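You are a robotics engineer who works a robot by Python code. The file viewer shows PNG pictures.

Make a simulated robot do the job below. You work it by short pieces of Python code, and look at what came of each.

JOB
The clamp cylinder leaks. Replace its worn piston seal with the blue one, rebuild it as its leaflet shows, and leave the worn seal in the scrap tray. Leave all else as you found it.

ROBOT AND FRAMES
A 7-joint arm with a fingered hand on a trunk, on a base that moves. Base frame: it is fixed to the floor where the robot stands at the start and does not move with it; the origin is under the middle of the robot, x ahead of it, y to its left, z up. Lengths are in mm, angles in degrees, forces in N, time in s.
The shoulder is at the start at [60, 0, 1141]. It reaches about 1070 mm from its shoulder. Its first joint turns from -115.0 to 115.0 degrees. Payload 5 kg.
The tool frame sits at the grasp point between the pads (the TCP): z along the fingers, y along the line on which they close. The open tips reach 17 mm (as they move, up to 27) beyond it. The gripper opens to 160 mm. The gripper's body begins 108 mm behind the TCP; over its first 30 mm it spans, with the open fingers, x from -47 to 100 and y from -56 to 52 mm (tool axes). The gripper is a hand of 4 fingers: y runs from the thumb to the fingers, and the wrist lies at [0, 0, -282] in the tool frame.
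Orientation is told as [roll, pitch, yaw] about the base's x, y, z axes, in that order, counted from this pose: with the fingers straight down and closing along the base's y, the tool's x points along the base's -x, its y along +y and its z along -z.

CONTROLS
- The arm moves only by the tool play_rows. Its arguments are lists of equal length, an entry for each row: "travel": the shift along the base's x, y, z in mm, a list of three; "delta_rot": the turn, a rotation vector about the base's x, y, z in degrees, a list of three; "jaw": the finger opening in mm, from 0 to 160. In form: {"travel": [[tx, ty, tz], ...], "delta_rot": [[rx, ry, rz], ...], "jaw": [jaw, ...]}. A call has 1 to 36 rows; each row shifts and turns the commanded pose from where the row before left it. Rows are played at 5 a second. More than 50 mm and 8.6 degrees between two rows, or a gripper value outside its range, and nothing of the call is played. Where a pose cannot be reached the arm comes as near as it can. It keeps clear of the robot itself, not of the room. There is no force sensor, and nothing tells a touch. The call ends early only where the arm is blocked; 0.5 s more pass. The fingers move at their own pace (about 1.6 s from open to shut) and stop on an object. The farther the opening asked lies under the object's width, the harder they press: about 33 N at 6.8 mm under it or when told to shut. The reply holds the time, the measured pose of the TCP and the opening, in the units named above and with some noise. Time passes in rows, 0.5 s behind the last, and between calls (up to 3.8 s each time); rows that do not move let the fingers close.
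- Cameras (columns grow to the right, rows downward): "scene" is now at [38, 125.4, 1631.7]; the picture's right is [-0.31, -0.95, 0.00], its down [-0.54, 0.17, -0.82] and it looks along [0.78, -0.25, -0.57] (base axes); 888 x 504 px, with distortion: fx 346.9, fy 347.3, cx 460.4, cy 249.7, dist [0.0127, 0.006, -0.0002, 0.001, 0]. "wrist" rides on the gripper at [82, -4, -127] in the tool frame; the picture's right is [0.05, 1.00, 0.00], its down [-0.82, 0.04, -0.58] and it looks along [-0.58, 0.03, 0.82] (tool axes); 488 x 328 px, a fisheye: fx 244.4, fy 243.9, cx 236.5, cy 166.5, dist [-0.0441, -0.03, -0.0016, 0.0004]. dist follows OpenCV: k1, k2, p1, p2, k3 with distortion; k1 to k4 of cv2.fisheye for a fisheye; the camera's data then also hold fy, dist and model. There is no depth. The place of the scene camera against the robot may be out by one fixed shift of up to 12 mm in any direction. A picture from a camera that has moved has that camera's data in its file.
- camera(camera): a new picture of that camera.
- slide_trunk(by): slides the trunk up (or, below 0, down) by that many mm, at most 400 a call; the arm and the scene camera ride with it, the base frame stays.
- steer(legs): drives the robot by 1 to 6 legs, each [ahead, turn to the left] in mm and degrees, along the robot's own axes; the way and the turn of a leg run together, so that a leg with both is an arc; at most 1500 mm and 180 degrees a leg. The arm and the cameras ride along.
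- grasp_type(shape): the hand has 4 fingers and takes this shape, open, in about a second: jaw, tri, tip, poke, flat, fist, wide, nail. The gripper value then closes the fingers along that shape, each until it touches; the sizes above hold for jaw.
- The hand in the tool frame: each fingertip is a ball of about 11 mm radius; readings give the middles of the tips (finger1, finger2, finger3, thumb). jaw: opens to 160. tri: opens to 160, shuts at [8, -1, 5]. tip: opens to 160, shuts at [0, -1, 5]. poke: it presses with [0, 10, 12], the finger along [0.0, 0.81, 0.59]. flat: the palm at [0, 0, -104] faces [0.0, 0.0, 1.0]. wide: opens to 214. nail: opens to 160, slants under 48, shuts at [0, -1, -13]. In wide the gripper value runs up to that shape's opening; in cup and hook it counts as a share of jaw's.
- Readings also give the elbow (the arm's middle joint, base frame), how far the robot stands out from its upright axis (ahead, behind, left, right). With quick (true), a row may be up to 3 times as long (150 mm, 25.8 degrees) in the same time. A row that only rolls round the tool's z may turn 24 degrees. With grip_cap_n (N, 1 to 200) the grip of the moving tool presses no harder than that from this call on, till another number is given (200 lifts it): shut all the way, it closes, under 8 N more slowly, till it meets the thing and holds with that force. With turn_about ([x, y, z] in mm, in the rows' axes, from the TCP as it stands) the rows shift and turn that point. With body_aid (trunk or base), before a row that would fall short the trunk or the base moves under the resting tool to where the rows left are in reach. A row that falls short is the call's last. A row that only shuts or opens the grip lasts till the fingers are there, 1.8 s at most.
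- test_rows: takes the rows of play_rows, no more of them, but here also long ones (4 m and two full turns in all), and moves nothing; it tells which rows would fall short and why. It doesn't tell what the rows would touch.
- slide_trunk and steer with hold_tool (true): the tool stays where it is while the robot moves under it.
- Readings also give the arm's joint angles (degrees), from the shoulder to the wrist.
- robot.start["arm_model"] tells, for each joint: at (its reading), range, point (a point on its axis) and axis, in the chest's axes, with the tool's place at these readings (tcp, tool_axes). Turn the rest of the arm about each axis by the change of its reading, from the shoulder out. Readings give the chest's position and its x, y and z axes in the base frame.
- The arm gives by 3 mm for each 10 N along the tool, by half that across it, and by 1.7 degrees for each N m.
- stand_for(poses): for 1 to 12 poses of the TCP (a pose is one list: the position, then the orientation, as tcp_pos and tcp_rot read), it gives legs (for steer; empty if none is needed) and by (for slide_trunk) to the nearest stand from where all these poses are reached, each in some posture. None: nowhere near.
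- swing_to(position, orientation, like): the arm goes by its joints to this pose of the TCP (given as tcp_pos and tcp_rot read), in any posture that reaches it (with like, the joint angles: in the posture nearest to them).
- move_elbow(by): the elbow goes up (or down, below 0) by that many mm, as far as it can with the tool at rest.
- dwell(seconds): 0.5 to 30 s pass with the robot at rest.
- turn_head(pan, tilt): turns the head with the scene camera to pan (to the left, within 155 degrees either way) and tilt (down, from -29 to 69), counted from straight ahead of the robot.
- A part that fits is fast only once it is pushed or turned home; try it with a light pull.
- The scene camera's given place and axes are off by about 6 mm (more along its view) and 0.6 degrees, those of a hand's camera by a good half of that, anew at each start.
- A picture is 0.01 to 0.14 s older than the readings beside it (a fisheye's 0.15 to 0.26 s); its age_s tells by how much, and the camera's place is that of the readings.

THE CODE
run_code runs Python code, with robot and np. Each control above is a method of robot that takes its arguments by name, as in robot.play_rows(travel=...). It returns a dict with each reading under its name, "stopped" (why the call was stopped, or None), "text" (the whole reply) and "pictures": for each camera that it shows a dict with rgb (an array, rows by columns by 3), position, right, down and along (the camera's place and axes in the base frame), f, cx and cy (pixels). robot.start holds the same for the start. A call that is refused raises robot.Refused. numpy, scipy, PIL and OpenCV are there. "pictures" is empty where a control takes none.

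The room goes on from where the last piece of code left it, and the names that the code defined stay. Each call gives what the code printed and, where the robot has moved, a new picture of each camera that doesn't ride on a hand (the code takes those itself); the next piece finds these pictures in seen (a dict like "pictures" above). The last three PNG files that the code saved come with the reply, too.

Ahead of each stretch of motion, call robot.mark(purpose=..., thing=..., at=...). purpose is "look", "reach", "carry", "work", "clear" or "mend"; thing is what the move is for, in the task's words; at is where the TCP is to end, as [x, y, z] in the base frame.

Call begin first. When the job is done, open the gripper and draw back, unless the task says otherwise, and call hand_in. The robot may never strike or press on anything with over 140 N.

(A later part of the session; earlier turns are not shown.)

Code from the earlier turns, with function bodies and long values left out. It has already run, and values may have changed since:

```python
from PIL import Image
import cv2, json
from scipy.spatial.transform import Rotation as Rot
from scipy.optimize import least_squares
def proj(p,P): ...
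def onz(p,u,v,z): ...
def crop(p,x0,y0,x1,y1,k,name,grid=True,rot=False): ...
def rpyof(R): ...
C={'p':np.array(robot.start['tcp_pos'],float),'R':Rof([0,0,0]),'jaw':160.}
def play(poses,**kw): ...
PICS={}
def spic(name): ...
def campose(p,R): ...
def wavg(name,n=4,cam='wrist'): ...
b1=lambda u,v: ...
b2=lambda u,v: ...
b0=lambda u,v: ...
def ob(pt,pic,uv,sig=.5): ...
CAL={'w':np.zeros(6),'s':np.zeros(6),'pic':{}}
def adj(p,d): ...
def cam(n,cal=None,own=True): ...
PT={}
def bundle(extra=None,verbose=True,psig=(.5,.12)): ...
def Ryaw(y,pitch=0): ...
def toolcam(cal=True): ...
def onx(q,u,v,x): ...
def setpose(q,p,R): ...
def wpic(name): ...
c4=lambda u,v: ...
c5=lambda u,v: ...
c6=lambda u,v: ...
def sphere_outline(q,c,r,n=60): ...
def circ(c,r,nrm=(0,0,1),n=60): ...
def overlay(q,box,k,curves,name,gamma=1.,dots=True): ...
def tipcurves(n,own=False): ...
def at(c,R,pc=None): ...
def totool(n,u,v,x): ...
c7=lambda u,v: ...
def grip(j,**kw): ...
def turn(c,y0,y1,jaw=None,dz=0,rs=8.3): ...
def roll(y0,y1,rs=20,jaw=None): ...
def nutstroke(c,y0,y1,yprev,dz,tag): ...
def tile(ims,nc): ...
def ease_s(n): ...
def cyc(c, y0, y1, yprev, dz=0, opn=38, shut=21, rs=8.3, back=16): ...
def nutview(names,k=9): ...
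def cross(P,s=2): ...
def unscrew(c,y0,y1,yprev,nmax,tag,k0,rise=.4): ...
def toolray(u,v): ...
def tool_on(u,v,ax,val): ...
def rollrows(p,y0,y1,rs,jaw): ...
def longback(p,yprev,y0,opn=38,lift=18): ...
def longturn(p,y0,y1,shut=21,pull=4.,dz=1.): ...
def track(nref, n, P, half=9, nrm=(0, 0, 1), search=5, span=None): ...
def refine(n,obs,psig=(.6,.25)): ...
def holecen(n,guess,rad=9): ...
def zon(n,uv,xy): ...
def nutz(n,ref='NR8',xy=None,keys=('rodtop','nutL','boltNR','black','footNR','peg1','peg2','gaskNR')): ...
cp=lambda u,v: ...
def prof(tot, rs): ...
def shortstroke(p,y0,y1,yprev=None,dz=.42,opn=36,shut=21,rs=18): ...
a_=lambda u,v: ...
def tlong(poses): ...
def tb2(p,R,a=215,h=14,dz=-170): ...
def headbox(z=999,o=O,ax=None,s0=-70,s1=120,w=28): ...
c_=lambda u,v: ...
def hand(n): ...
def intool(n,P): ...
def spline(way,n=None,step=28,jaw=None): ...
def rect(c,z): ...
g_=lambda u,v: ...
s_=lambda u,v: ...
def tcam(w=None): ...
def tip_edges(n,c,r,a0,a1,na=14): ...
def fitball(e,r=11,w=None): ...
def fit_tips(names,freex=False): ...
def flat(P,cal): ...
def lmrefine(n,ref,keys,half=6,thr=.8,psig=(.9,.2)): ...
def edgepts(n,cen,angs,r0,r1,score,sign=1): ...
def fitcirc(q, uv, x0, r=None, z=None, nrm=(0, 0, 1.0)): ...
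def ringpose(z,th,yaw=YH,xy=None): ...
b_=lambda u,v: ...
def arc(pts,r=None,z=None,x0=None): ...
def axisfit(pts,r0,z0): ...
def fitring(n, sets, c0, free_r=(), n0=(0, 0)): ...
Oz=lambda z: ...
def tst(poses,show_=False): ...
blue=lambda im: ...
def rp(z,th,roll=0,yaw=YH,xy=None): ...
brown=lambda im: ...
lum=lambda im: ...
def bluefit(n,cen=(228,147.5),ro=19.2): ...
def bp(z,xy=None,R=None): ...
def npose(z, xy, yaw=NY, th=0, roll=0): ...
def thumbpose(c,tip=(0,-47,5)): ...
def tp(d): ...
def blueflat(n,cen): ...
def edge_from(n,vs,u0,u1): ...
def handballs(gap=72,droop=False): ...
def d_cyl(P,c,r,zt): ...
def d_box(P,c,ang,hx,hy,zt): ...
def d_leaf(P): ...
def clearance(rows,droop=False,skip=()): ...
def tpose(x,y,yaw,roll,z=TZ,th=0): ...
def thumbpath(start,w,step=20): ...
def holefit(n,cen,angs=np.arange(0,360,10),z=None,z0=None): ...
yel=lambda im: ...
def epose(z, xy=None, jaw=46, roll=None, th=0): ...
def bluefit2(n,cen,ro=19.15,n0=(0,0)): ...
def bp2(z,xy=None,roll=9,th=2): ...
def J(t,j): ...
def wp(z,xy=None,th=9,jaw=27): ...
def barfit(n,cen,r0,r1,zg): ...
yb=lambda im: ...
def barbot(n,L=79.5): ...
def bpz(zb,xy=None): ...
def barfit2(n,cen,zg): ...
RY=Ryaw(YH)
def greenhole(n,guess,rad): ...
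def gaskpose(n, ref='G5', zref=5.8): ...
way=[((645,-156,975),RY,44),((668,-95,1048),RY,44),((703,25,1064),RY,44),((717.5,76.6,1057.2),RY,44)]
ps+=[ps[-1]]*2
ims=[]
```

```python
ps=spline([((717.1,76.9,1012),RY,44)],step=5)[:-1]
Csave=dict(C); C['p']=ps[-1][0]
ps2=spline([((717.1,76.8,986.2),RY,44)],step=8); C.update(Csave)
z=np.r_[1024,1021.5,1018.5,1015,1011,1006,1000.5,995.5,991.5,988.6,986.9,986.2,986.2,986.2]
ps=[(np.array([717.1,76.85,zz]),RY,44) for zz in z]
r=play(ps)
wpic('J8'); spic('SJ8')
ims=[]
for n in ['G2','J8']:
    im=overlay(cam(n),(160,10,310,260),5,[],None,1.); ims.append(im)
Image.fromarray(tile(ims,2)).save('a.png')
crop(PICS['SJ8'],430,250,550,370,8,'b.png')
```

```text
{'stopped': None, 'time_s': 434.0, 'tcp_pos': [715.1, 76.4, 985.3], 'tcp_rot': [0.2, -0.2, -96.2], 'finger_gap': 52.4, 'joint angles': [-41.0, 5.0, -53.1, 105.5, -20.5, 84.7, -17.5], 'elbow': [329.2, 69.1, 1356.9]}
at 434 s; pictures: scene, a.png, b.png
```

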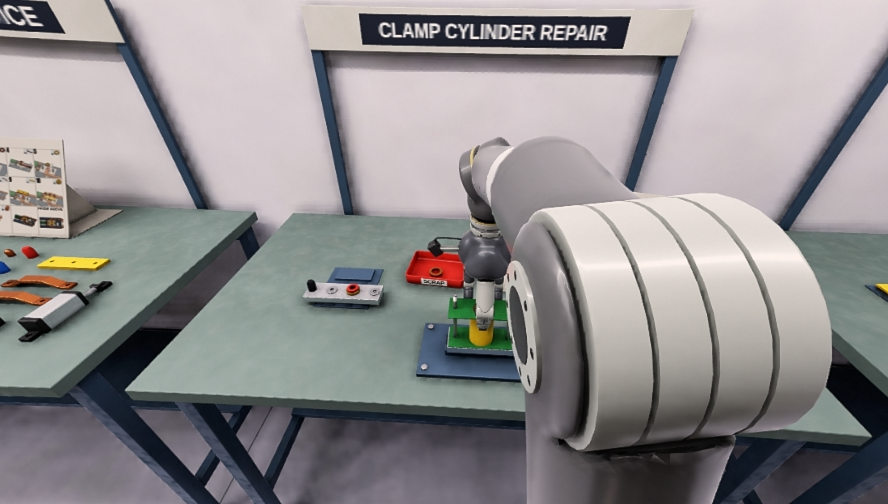

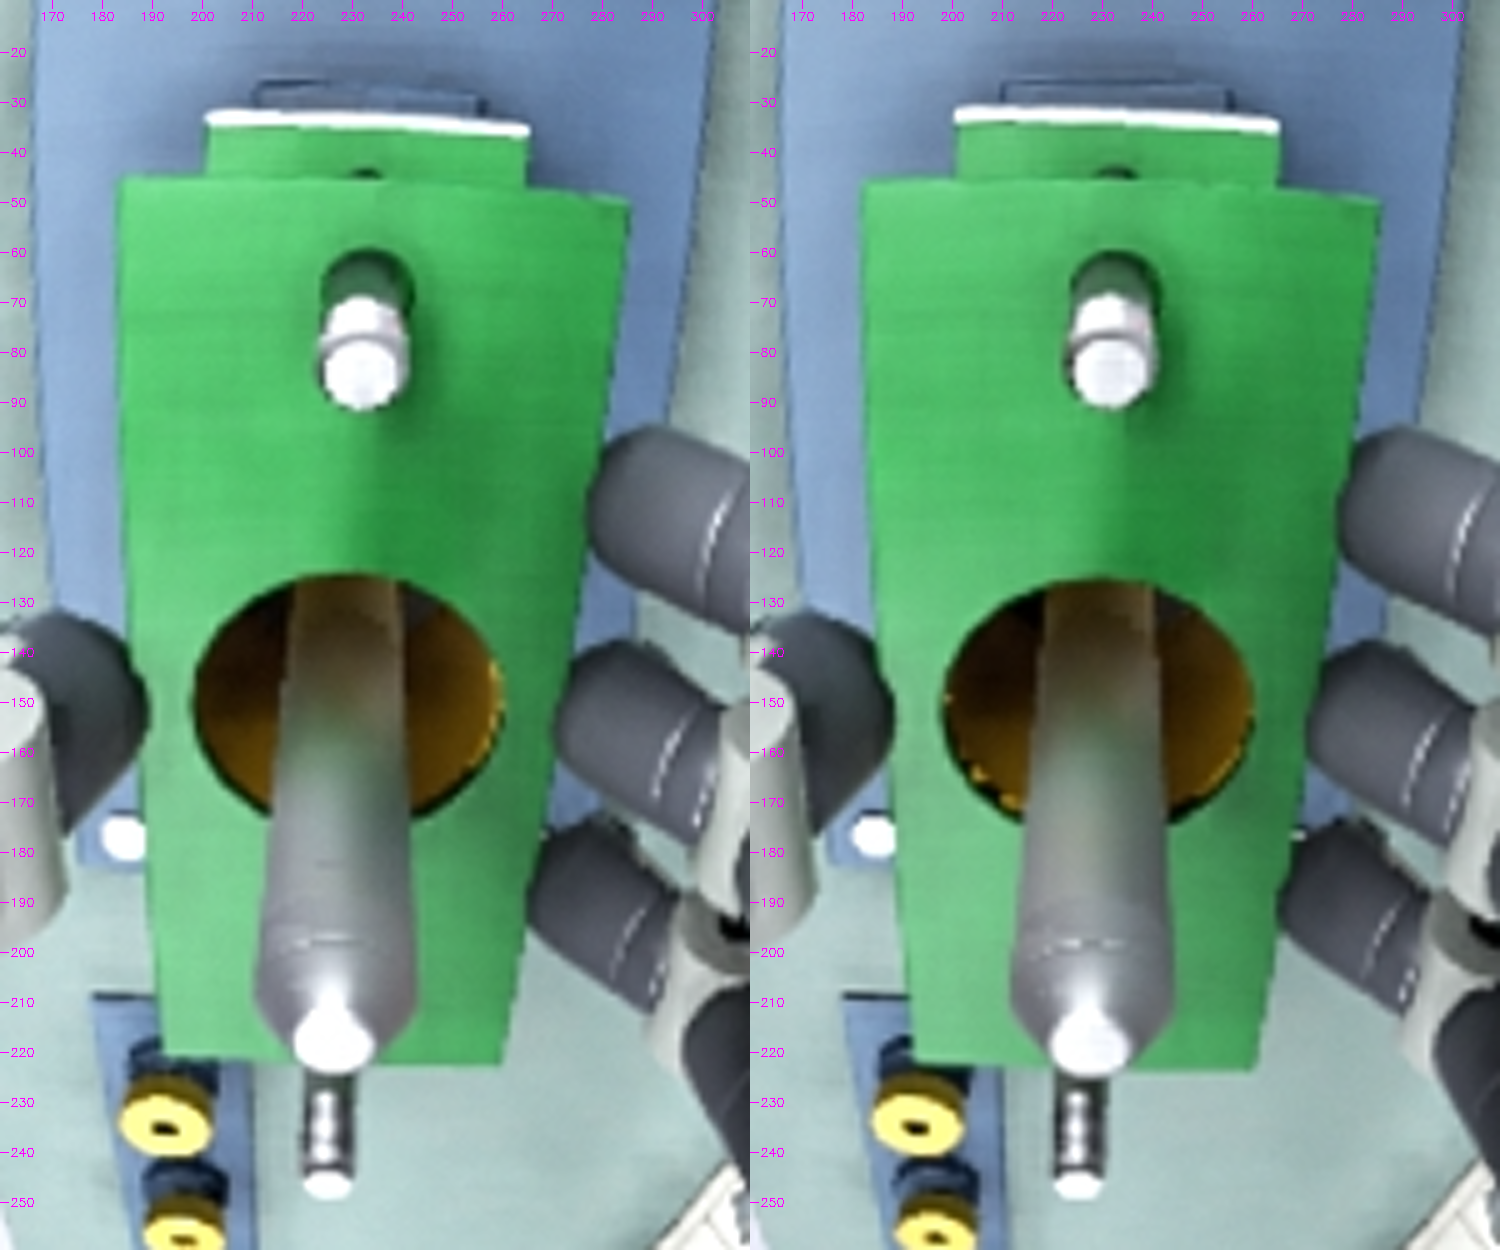

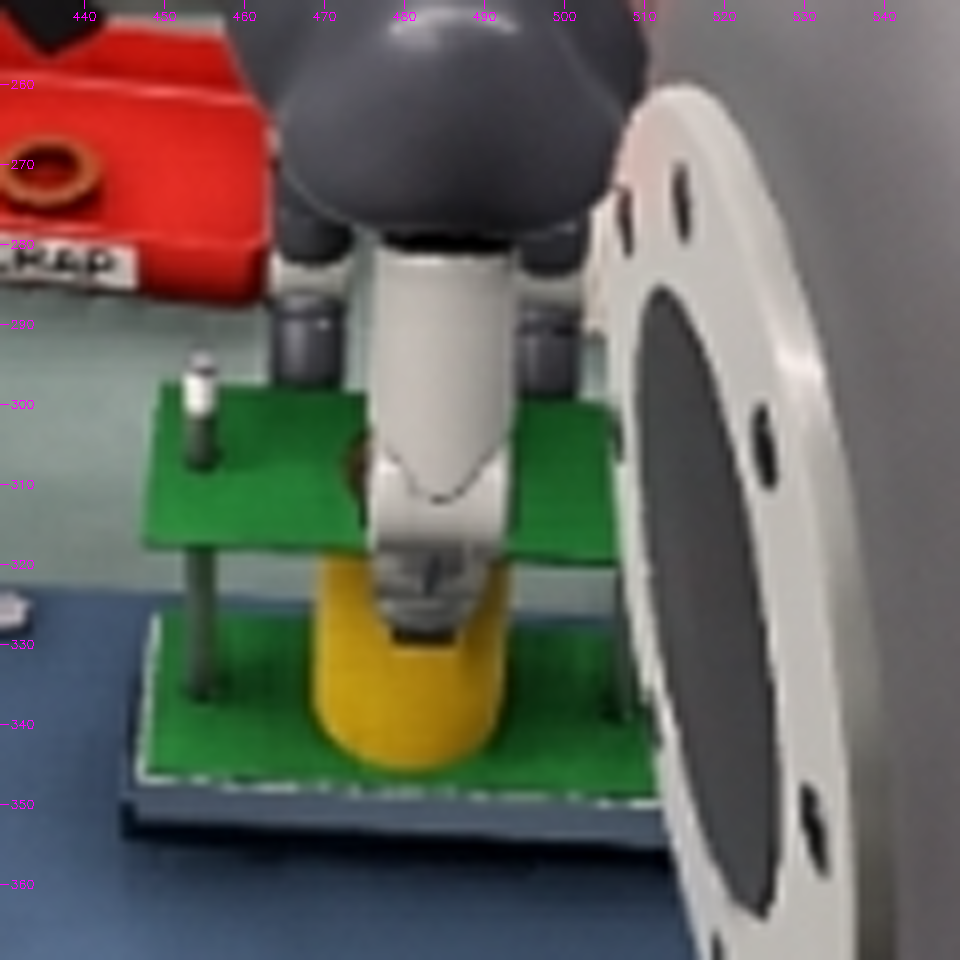

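```python
ims=[]
for n in ['H1','H2','H3','H4','H5','H6','H7','H8','H9']:
    im=cv2.resize(PICS[n]['rgb'],None,fx=1.3,fy=1.3,interpolation=cv2.INTER_CUBIC); im=np.ascontiguousarray(im)
    cv2.putText(im,n+' '+str(PICS[n]['cmd'][0].round(1))+' j'+str(PICS[n]['cmd'][2]),(10,25),0,.7,(255,0,0),2); ims.append(im)
    print(n,hand(n)[0].round(2),rpyof(hand(n)[1]).round(2),n in CAL['pic'],rpyof(PICS[n]['cmd'][1]).round(2),PICS[n]['tips'])
Image.fromarray(tile(ims,3)).save('a.png')
```

```text
H1 [716.85 103.39 996.57] [ 3.000e-02  0.000e+00 -9.608e+01] True [  0.    0.  -96.7] [[30.1, 46.3, 6.3], [0.9, 46.7, 6.0], [-29.9, 45.7, 6.4], [-0.2, -50.9, 4.0]]
H2 [718.4 102.6 996.7] [  0.1   0.  -96.2] False [  0.    0.  -96.7] [[30.3, 36.6, 5.9], [-0.8, 35.1, 5.7], [-30.3, 35.4, 6.1], [-1.3, -37.8, 2.9]]
H3 [ 720.4  102.9 1003.4] [  0.1   0.  -96.2] False [  0.    0.  -96.7] [[30.3, 36.6, 5.9], [-0.8, 35.1, 5.7], [-30.3, 35.4, 6.1], [-0.1, -38.3, 4.4]]
H4 [ 720.6  100.7 1068.5] [ -0.    0.  -96.1] False [  0.    0.  -96.7] [[30.3, 36.6, 5.9], [0.4, 36.5, 6.5], [-30.3, 35.4, 6.1], [-0.1, -38.3, 4.4]]
H5 [903.  408.5 900.1] [ -0.    0.  -96.1] False [  0.    0.  -96.7] [[30.3, 36.6, 5.9], [0.4, 36.5, 6.5], [-30.3, 35.4, 6.1], [-0.1, -38.3, 4.4]]
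H6 [902.9 406.6 880.5] [  0.1   0.  -96.1] False [  0.    0.  -96.7] [[30.3, 36.6, 5.9], [0.4, 36.5, 6.5], [-30.3, 35.4, 6.1], [-0.1, -38.3, 4.4]]
H7 [903.4 407.  877.9] [  0.1   0.1 -96. ] False [  0.    0.  -96.7] [[30.3, 36.6, 5.9], [0.4, 36.5, 6.5], [-30.3, 35.4, 6.1], [-0.1, -38.3, 4.4]]
H8 [903.5 407.  877.6] [ -0.    0.  -96.1] False [  0.    0.  -96.7] [[29.7, 45.4, 6.1], [0.0, 45.3, 5.9], [-30.4, 46.4, 5.9], [0.1, -48.1, 3.7]]
H9 [903.1 407.2 916.6] [  0.1   0.  -96.1] False [  0.    0.  -96.7] [[29.7, 45.4, 6.1], [0.0, 45.3, 5.9], [-30.4, 46.4, 5.9], [0.1, -48.1, 3.7]]
at 434 s; pictures: a.png
```

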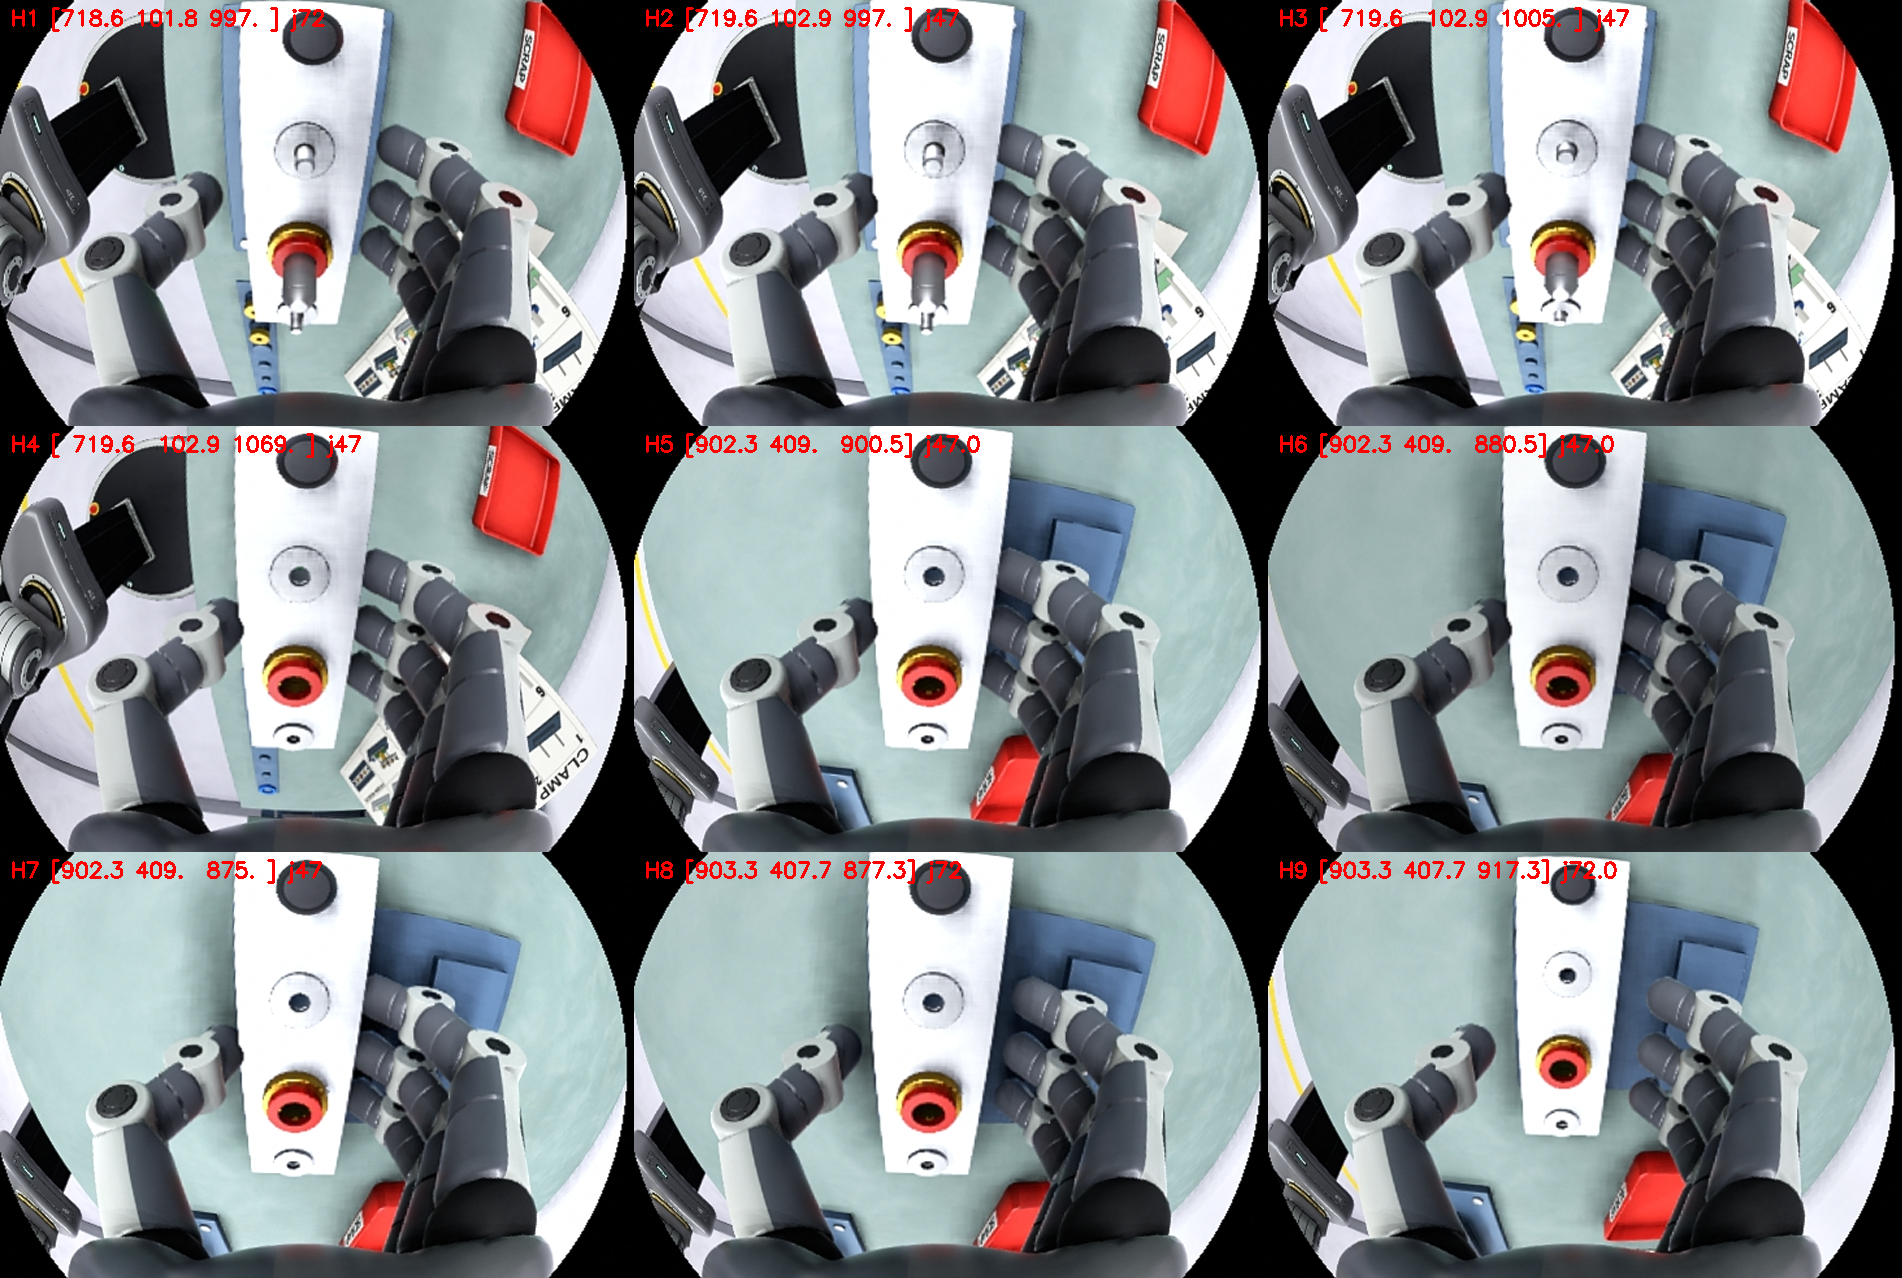

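```python
robot.mark(purpose='clear',thing='upper green gasket',at=[717.1,76.85,1040])
p0=C['p'].copy()
r=play([(p0,RY,72),(p0,RY,72)],grip_cap_n=200)
wpic('J9')
robot.mark(purpose='reach',thing='cylinder head',at=[903.3,407.7,877.3])
way=[((717.1,77,1035),RY,72),((722,95,1066),RY,72),((790,215,1050),RY,72),((885,378,965),RY,72),((903.3,407.7,917.3),RY,72)]
ps=spline(way,step=34); ps+=[ps[-1]]*2
for q in ps: print(q[0].round(0).tolist(),end=' ')
print(len(ps),tst(ps))
ims=[]
for n in ['G1','J9']:
    im=overlay(cam(n),(160,10,310,260),5,[],None,1.); ims.append(im)
Image.fromarray(tile(ims,2)).save('a.png')
```

```text
{'stopped': None, 'time_s': 435.4, 'tcp_pos': [715.0, 76.4, 985.5], 'tcp_rot': [0.2, -0.2, -96.2], 'finger_gap': 70.9, 'joint angles': [-41.0, 5.0, -53.1, 105.5, -20.5, 84.8, -17.5], 'elbow': [329.2, 69.1, 1356.9]}
[717.0, 77.0, 995.0] [717.0, 77.0, 1013.0] [717.0, 78.0, 1040.0] [722.0, 95.0, 1066.0] [733.0, 119.0, 1065.0] [749.0, 147.0, 1062.0] [768.0, 178.0, 1057.0] [786.0, 208.0, 1051.0] [801.0, 235.0, 1045.0] [817.0, 263.0, 1036.0] [833.0, 290.0, 1024.0] [849.0, 317.0, 1010.0] [864.0, 342.0, 994.0] [877.0, 365.0, 977.0] [889.0, 384.0, 958.0] [897.0, 397.0, 938.0] [901.0, 404.0, 924.0] [903.0, 408.0, 917.0] [903.0, 408.0, 917.0] [903.0, 408.0, 917.0] 20 every row is in reach
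at 435 s; pictures: scene, a.png
```

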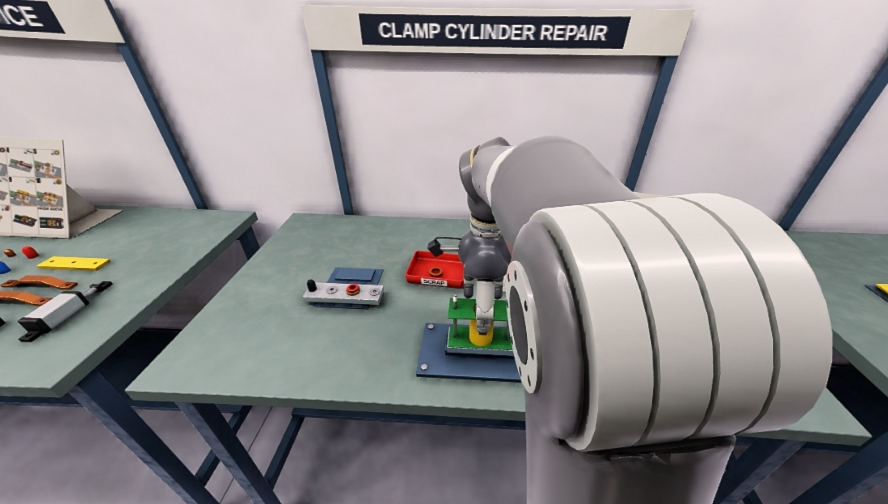

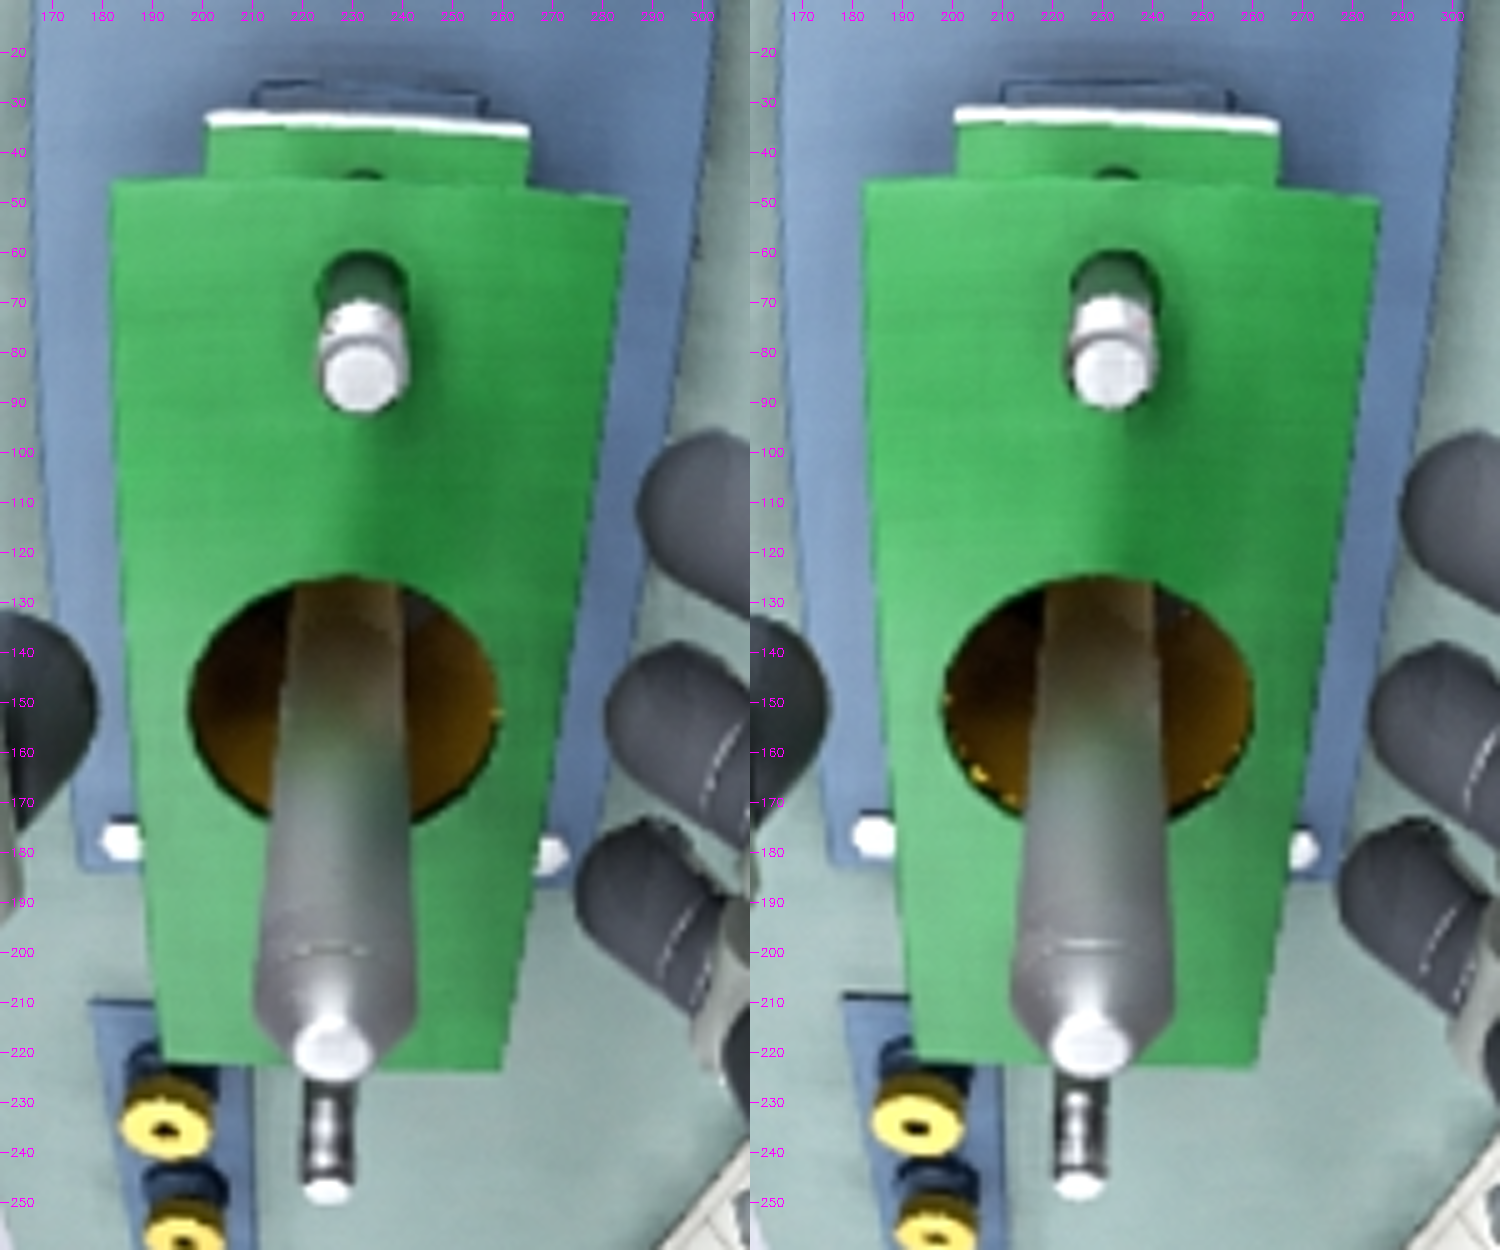

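```python
r=play(ps)
wpic('M0'); spic('SM0')
ims=[]
for n in ['H9','M0']:
    im=overlay(cam(n),(160,0,330,260),5,[],None,1.6); ims.append(im)
Image.fromarray(tile(ims,2)).save('a.png')
crop(PICS['SM0'],430,260,550,380,8,'b.png')
```

```text
{'stopped': None, 'time_s': 439.5, 'tcp_pos': [902.0, 407.2, 917.5], 'tcp_rot': [0.2, -0.2, -96.3], 'finger_gap': 70.9, 'joint angles': [-29.0, 57.9, -41.3, 37.5, -2.9, 112.3, -11.0], 'elbow': [542.0, 254.3, 1152.8]}
at 440 s; pictures: scene, a.png, b.png
```

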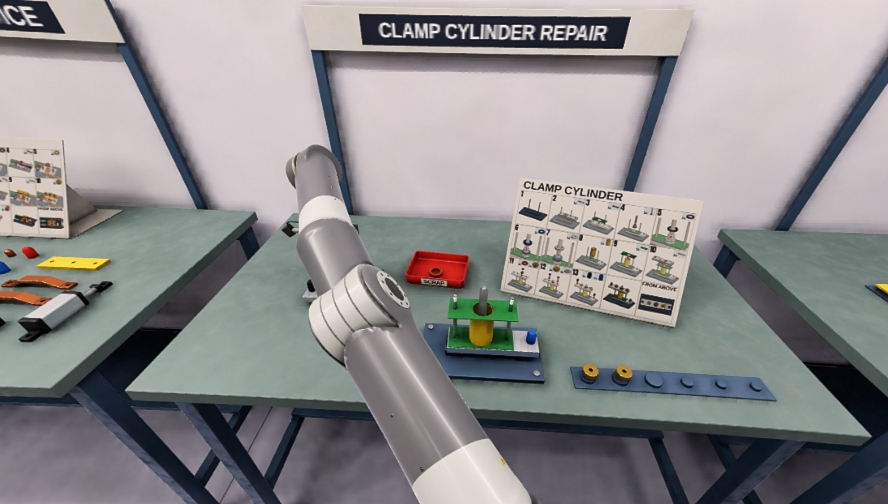

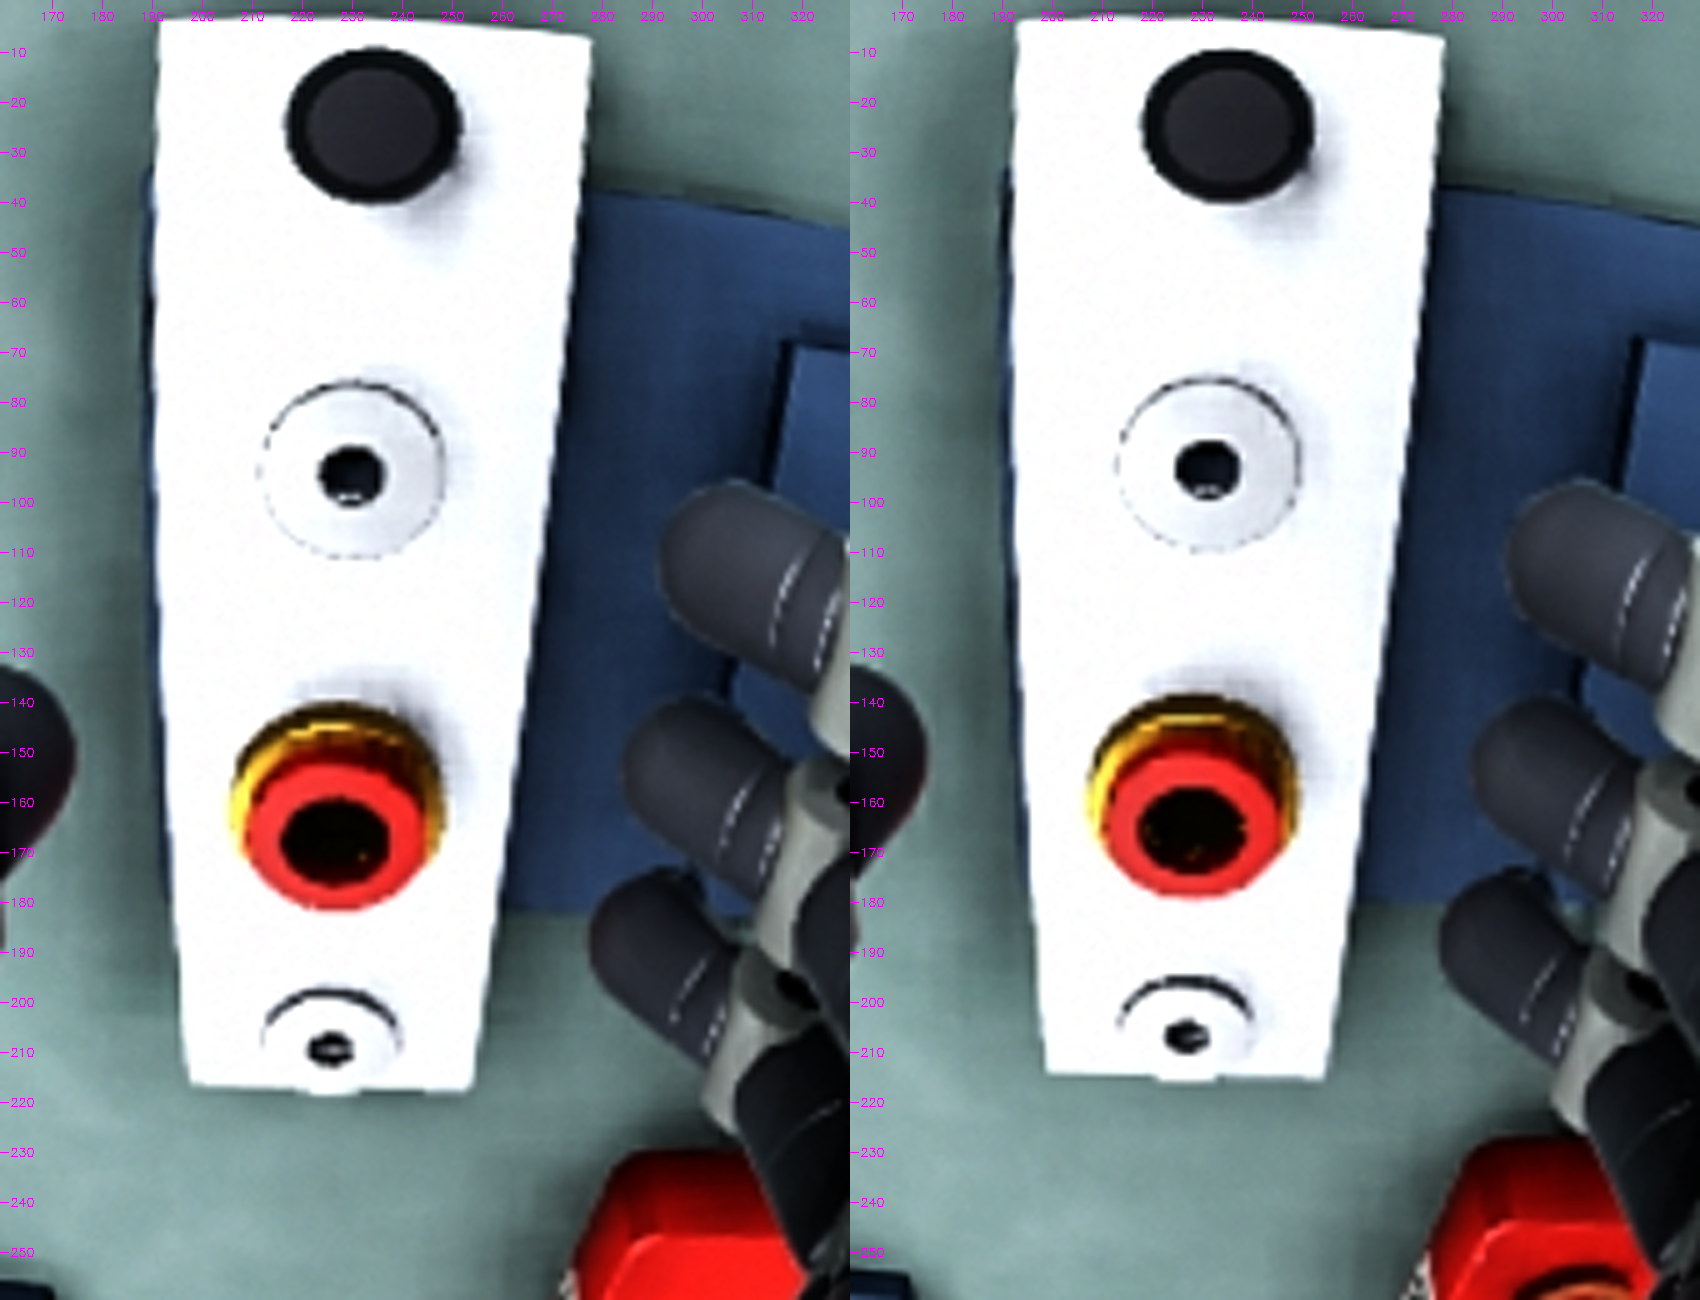

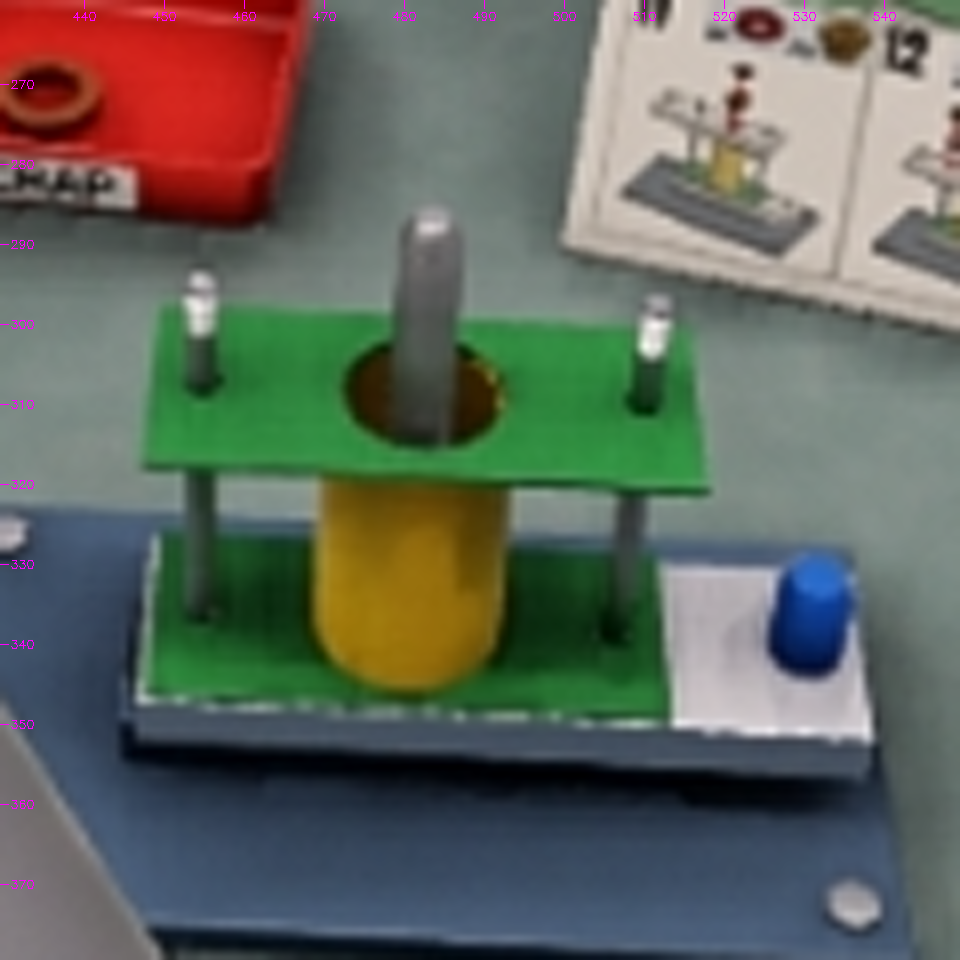

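```python
def relpose(n,ref,feats,half=12,rot=False):
    # feats: (u,v,z in base) in the reference picture; gives the hand's shift (base axes) against the reference picture
    qa=cam(ref); pa,Ra=hand(ref)
    A=PICS[ref]['rgb'];B=PICS[n]['rgb']; P=[];U=[]
    for f in feats:
        u,v,z=f[:3]; h=f[3] if len(f)>3 else half
        k=8; s=5
        def patch(img,hh):
            g=np.arange(-hh*k,hh*k+1)/k; X,Y=np.meshgrid((u+g).astype(np.float32),(v+g).astype(np.float32)); return cv2.remap(img,X,Y,cv2.INTER_CUBIC,borderMode=cv2.BORDER_REPLICATE)
        m=cv2.matchTemplate(patch(B,h+s),patch(A,h),cv2.TM_CCOEFF_NORMED); _,sc,_,loc=cv2.minMaxLoc(m)
        d=np.array(loc)/k-s; print('  ',(u,v),d,round(sc,3))
        if sc>.8: P.append(onz(qa,u,v,z)); U.append(np.array([u,v])+d)
    P=np.array(P);U=np.array(U)
    def res(x):
        Rm=Rot.from_rotvec(np.radians(x[3:6])).as_matrix()
        Q=(P-pa-x[:3])@Rm+pa
        return np.r_[(proj(qa,Q)-U).ravel(),x[3:5]*(.2 if rot else 20),x[5]*.05]
    s=least_squares(res,np.zeros(6)); print(n,'vs',ref,'hand shift',s.x.round(2),'res',s.fun[:-3].round(2)); return s.x
x=relpose('M0','H9',[(234,24,905,18),(230,95,880,9),(226,168,893,16),(226,209,880,8),(318,68,860.6,7),(255,216,878,5),(198,216,878,5),(277,8,878,5)],rot=True)
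x=relpose('M0','H9',[(234,24,905,18),(230,95,880,9),(226,168,893,16),(226,209,880,8),(318,68,860.6,7),(255,216,878,5),(198,216,878,5),(277,8,878,5)])
x=relpose('H8','H7',[(236,26,905,22),(230,115,880,12),(227,198,893,18),(226,240,880,9)])
x=relpose('H7','H4',[(236,26,1097,22),(230,115,1072,12),(227,198,1085,18),(226,240,1072,9)][:0]+[(236,26,hand('H4')[0][2]+28,22),(230,115,hand('H4')[0][2]+3,12),(227,198,hand('H4')[0][2]+16,18),(226,240,hand('H4')[0][2]+3,9)])
```

```text
(234, 24) [1. 0.] 0.992
   (230, 95) [ 1.125 -1.25 ] 0.993
   (226, 168) [ 1.25 -2.25] 0.988
   (226, 209) [ 1.25 -2.5 ] 0.971
   (318, 68) [ 0.125 -1.125] 0.973
   (255, 216) [ 0.75 -2.25] 0.987
   (198, 216) [ 1.625 -2.375] 0.982
   (277, 8) [ 0.375 -0.125] 0.991
M0 vs H9 hand shift [-0.74  0.15  2.73 -0.3   0.22 -0.17] res [-0.03 -0.07  0.03 -0.03  0.01  0.04 -0.02  0.09 -0.02  0.13  0.21 -0.17
 -0.16 -0.02 -0.01  0.02]
   (234, 24) [1. 0.] 0.992
   (230, 95) [ 1.125 -1.25 ] 0.993
   (226, 168) [ 1.25 -2.25] 0.988
   (226, 209) [ 1.25 -2.5 ] 0.971
   (318, 68) [ 0.125 -1.125] 0.973
   (255, 216) [ 0.75 -2.25] 0.987
   (198, 216) [ 1.625 -2.375] 0.982
   (277, 8) [ 0.375 -0.125] 0.991
M0 vs H9 hand shift [-0.91  0.01  3.07 -0.    0.   -0.16] res [ 0.22 -0.22  0.09 -0.16  0.1  -0.11 -0.01  0.23 -0.39  0.11  0.21 -0.04
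 -0.19  0.24 -0.18  0.18]
   (236, 26) [-0.25  -0.125] 0.993
   (230, 115) [0.    0.125] 0.994
   (227, 198) [-0.125  0.125] 0.992
   (226, 240) [0. 0.] 0.987
H8 vs H7 hand shift [ 0.04 -0.04 -0.13 -0.    0.   -0.03] res [ 0.04  0.05 -0.11 -0.09  0.07 -0.03 -0.    0.1 ]
   (236, 26) [-0.5    0.125] 0.989
   (230, 115) [-0.125  0.   ] 0.986
   (227, 198) [-0.125  0.   ] 0.993
   (226, 240) [-0.125 -0.125] 0.97
H7 vs H4 hand shift [ 0.12  0.06  0.13 -0.    0.   -0.04] res [ 0.06  0.   -0.11  0.02 -0.02 -0.06  0.07  0.06]
at 440 s; pictures: none, as the robot has not moved
```

```python
ps=spline([((904.0,407.7,875.0),RY,72)],step=14); ps+=[ps[-1]]*2
r=play(ps)
wpic('M1')
x=relpose('M1','H8',[(236,26,905,22),(230,115,880,12),(227,198,893,18),(226,240,880,9),(336,83,860.6,7),(259,246,878,5),(194,246,878,5)],rot=True)
ims=[]
for n in ['H8','M1']:
    im=overlay(cam(n),(160,0,330,260),5,[],None,1.6); ims.append(im)
Image.fromarray(tile(ims,2)).save('a.png')
```

```text
{'stopped': None, 'time_s': 441.4, 'tcp_pos': [902.8, 408.7, 875.5], 'tcp_rot': [0.2, -0.2, -96.2], 'finger_gap': 70.9, 'joint angles': [-30.7, 58.2, -40.4, 43.7, 0.6, 104.1, -8.3], 'elbow': [533.2, 268.3, 1148.0]}
   (236, 26) [-0.125  3.375] 0.969
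   (230, 115) [0.125 4.   ] 0.994
   (227, 198) [0.375 3.875] 0.988
   (226, 240) [0.375 2.625] 0.982
   (336, 83) [1.125 2.625] 0.973
   (259, 246) [0.375 2.375] 0.989
   (194, 246) [0.75 2.5 ] 0.987
M1 vs H8 hand shift [-0.08  1.34 -2.2  -0.22  0.01 -0.17] res [ 0.    0.14 -0.01 -0.16 -0.02  0.01  0.11  0.03  0.04 -0.04  0.15  0.01
 -0.26  0.01]
at 441 s; pictures: scene, a.png
```

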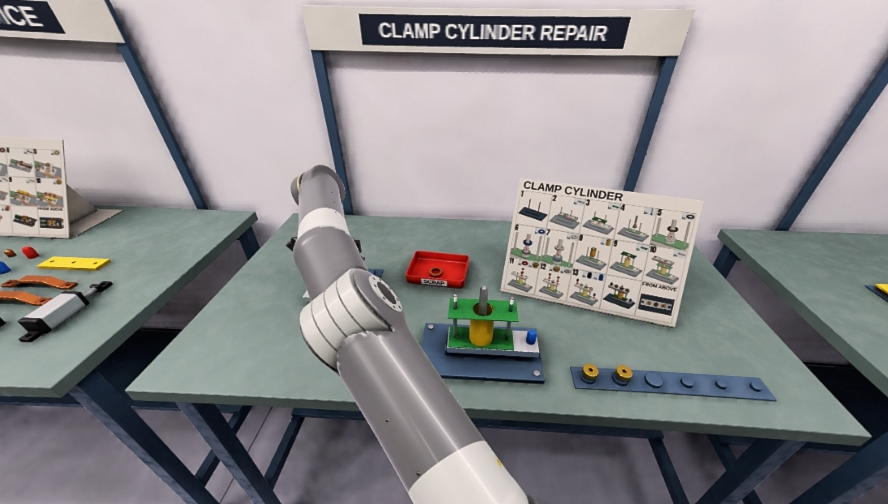

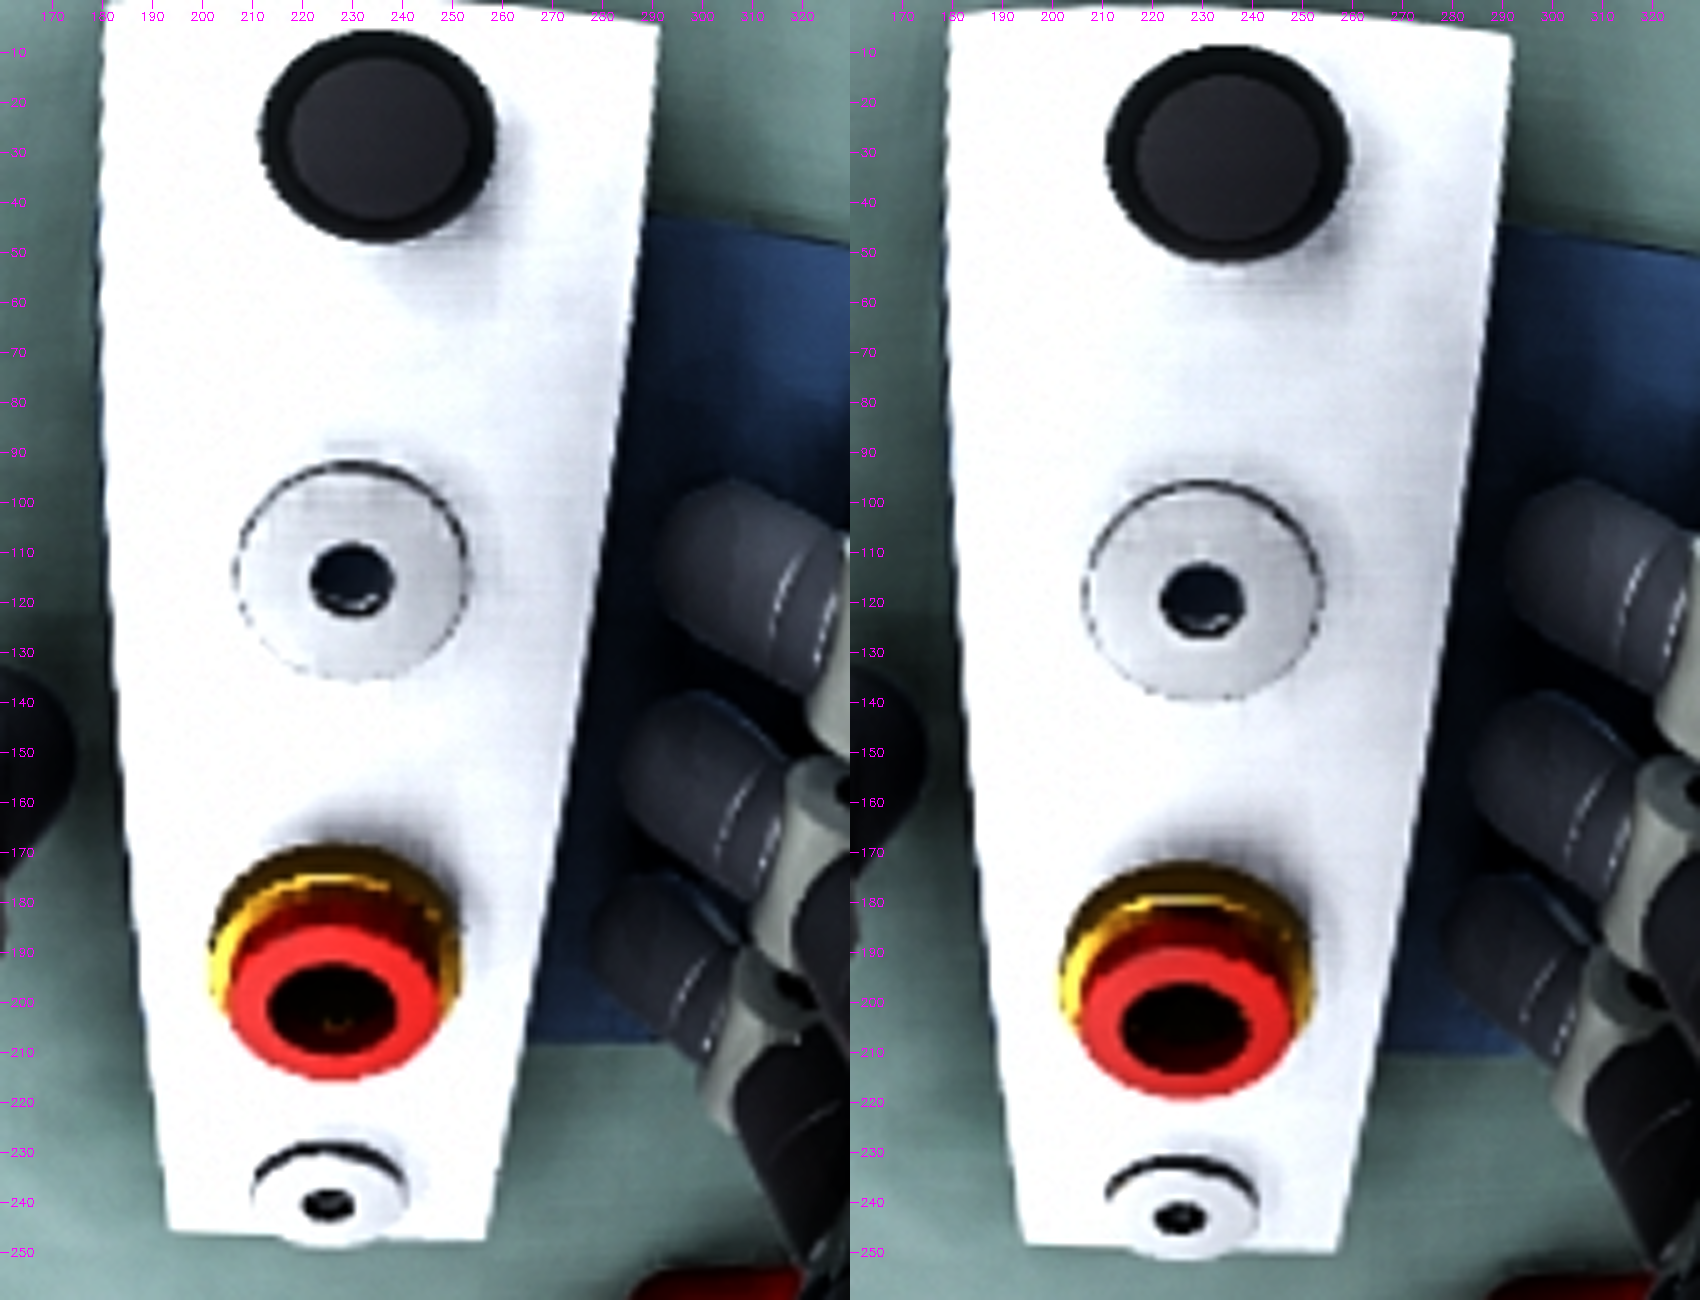

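```python
p0=C['p'].copy()
r=play([(p0,RY,47)]*4)
robot.mark(purpose='carry',thing='cylinder head',at=[719.2,104,995])
ps=[(p0+[0,0,dz],RY,47) for dz in (2,6,12,19,25,28,28,28)]
r=play(ps)
wpic('M2')
z=hand('H4')[0][2]
x=relpose('M2','H4',[(236,26,z+28,22),(230,115,z+3,12),(227,198,z+16,18),(226,240,z+3,9)],rot=True)
ims=[]
for n in ['H4','M2']:
    im=overlay(cam(n),(160,0,330,260),5,[],None,1.6); ims.append(im)
Image.fromarray(tile(ims,2)).save('a.png')
```

```text
{'stopped': None, 'time_s': 443.2, 'tcp_pos': [902.8, 408.7, 875.2], 'tcp_rot': [0.3, -0.2, -96.3], 'finger_gap': 52.0, 'joint angles': [-30.9, 58.1, -40.4, 44.0, 0.7, 103.8, -8.1], 'elbow': [534.3, 264.8, 1155.6]}
{'stopped': None, 'time_s': 444.9, 'tcp_pos': [902.5, 408.1, 902.8], 'tcp_rot': [0.1, -0.2, -96.3], 'finger_gap': 51.6, 'joint angles': [-29.5, 57.9, -40.4, 39.6, -2.1, 109.2, -9.7], 'elbow': [539.2, 259.7, 1150.8]}
   (236, 26) [1.5   3.125] 0.96
   (230, 115) [1.375 3.75 ] 0.977
   (227, 198) [1.25 3.5 ] 0.977
   (226, 240) [1.    2.375] 0.952
M2 vs H4 hand shift [-0.76  1.19 -2.14 -0.27  0.32 -0.07] res [ 0.03  0.08 -0.03 -0.21 -0.06  0.12  0.06  0.01]
at 445 s; pictures: scene, a.png
```

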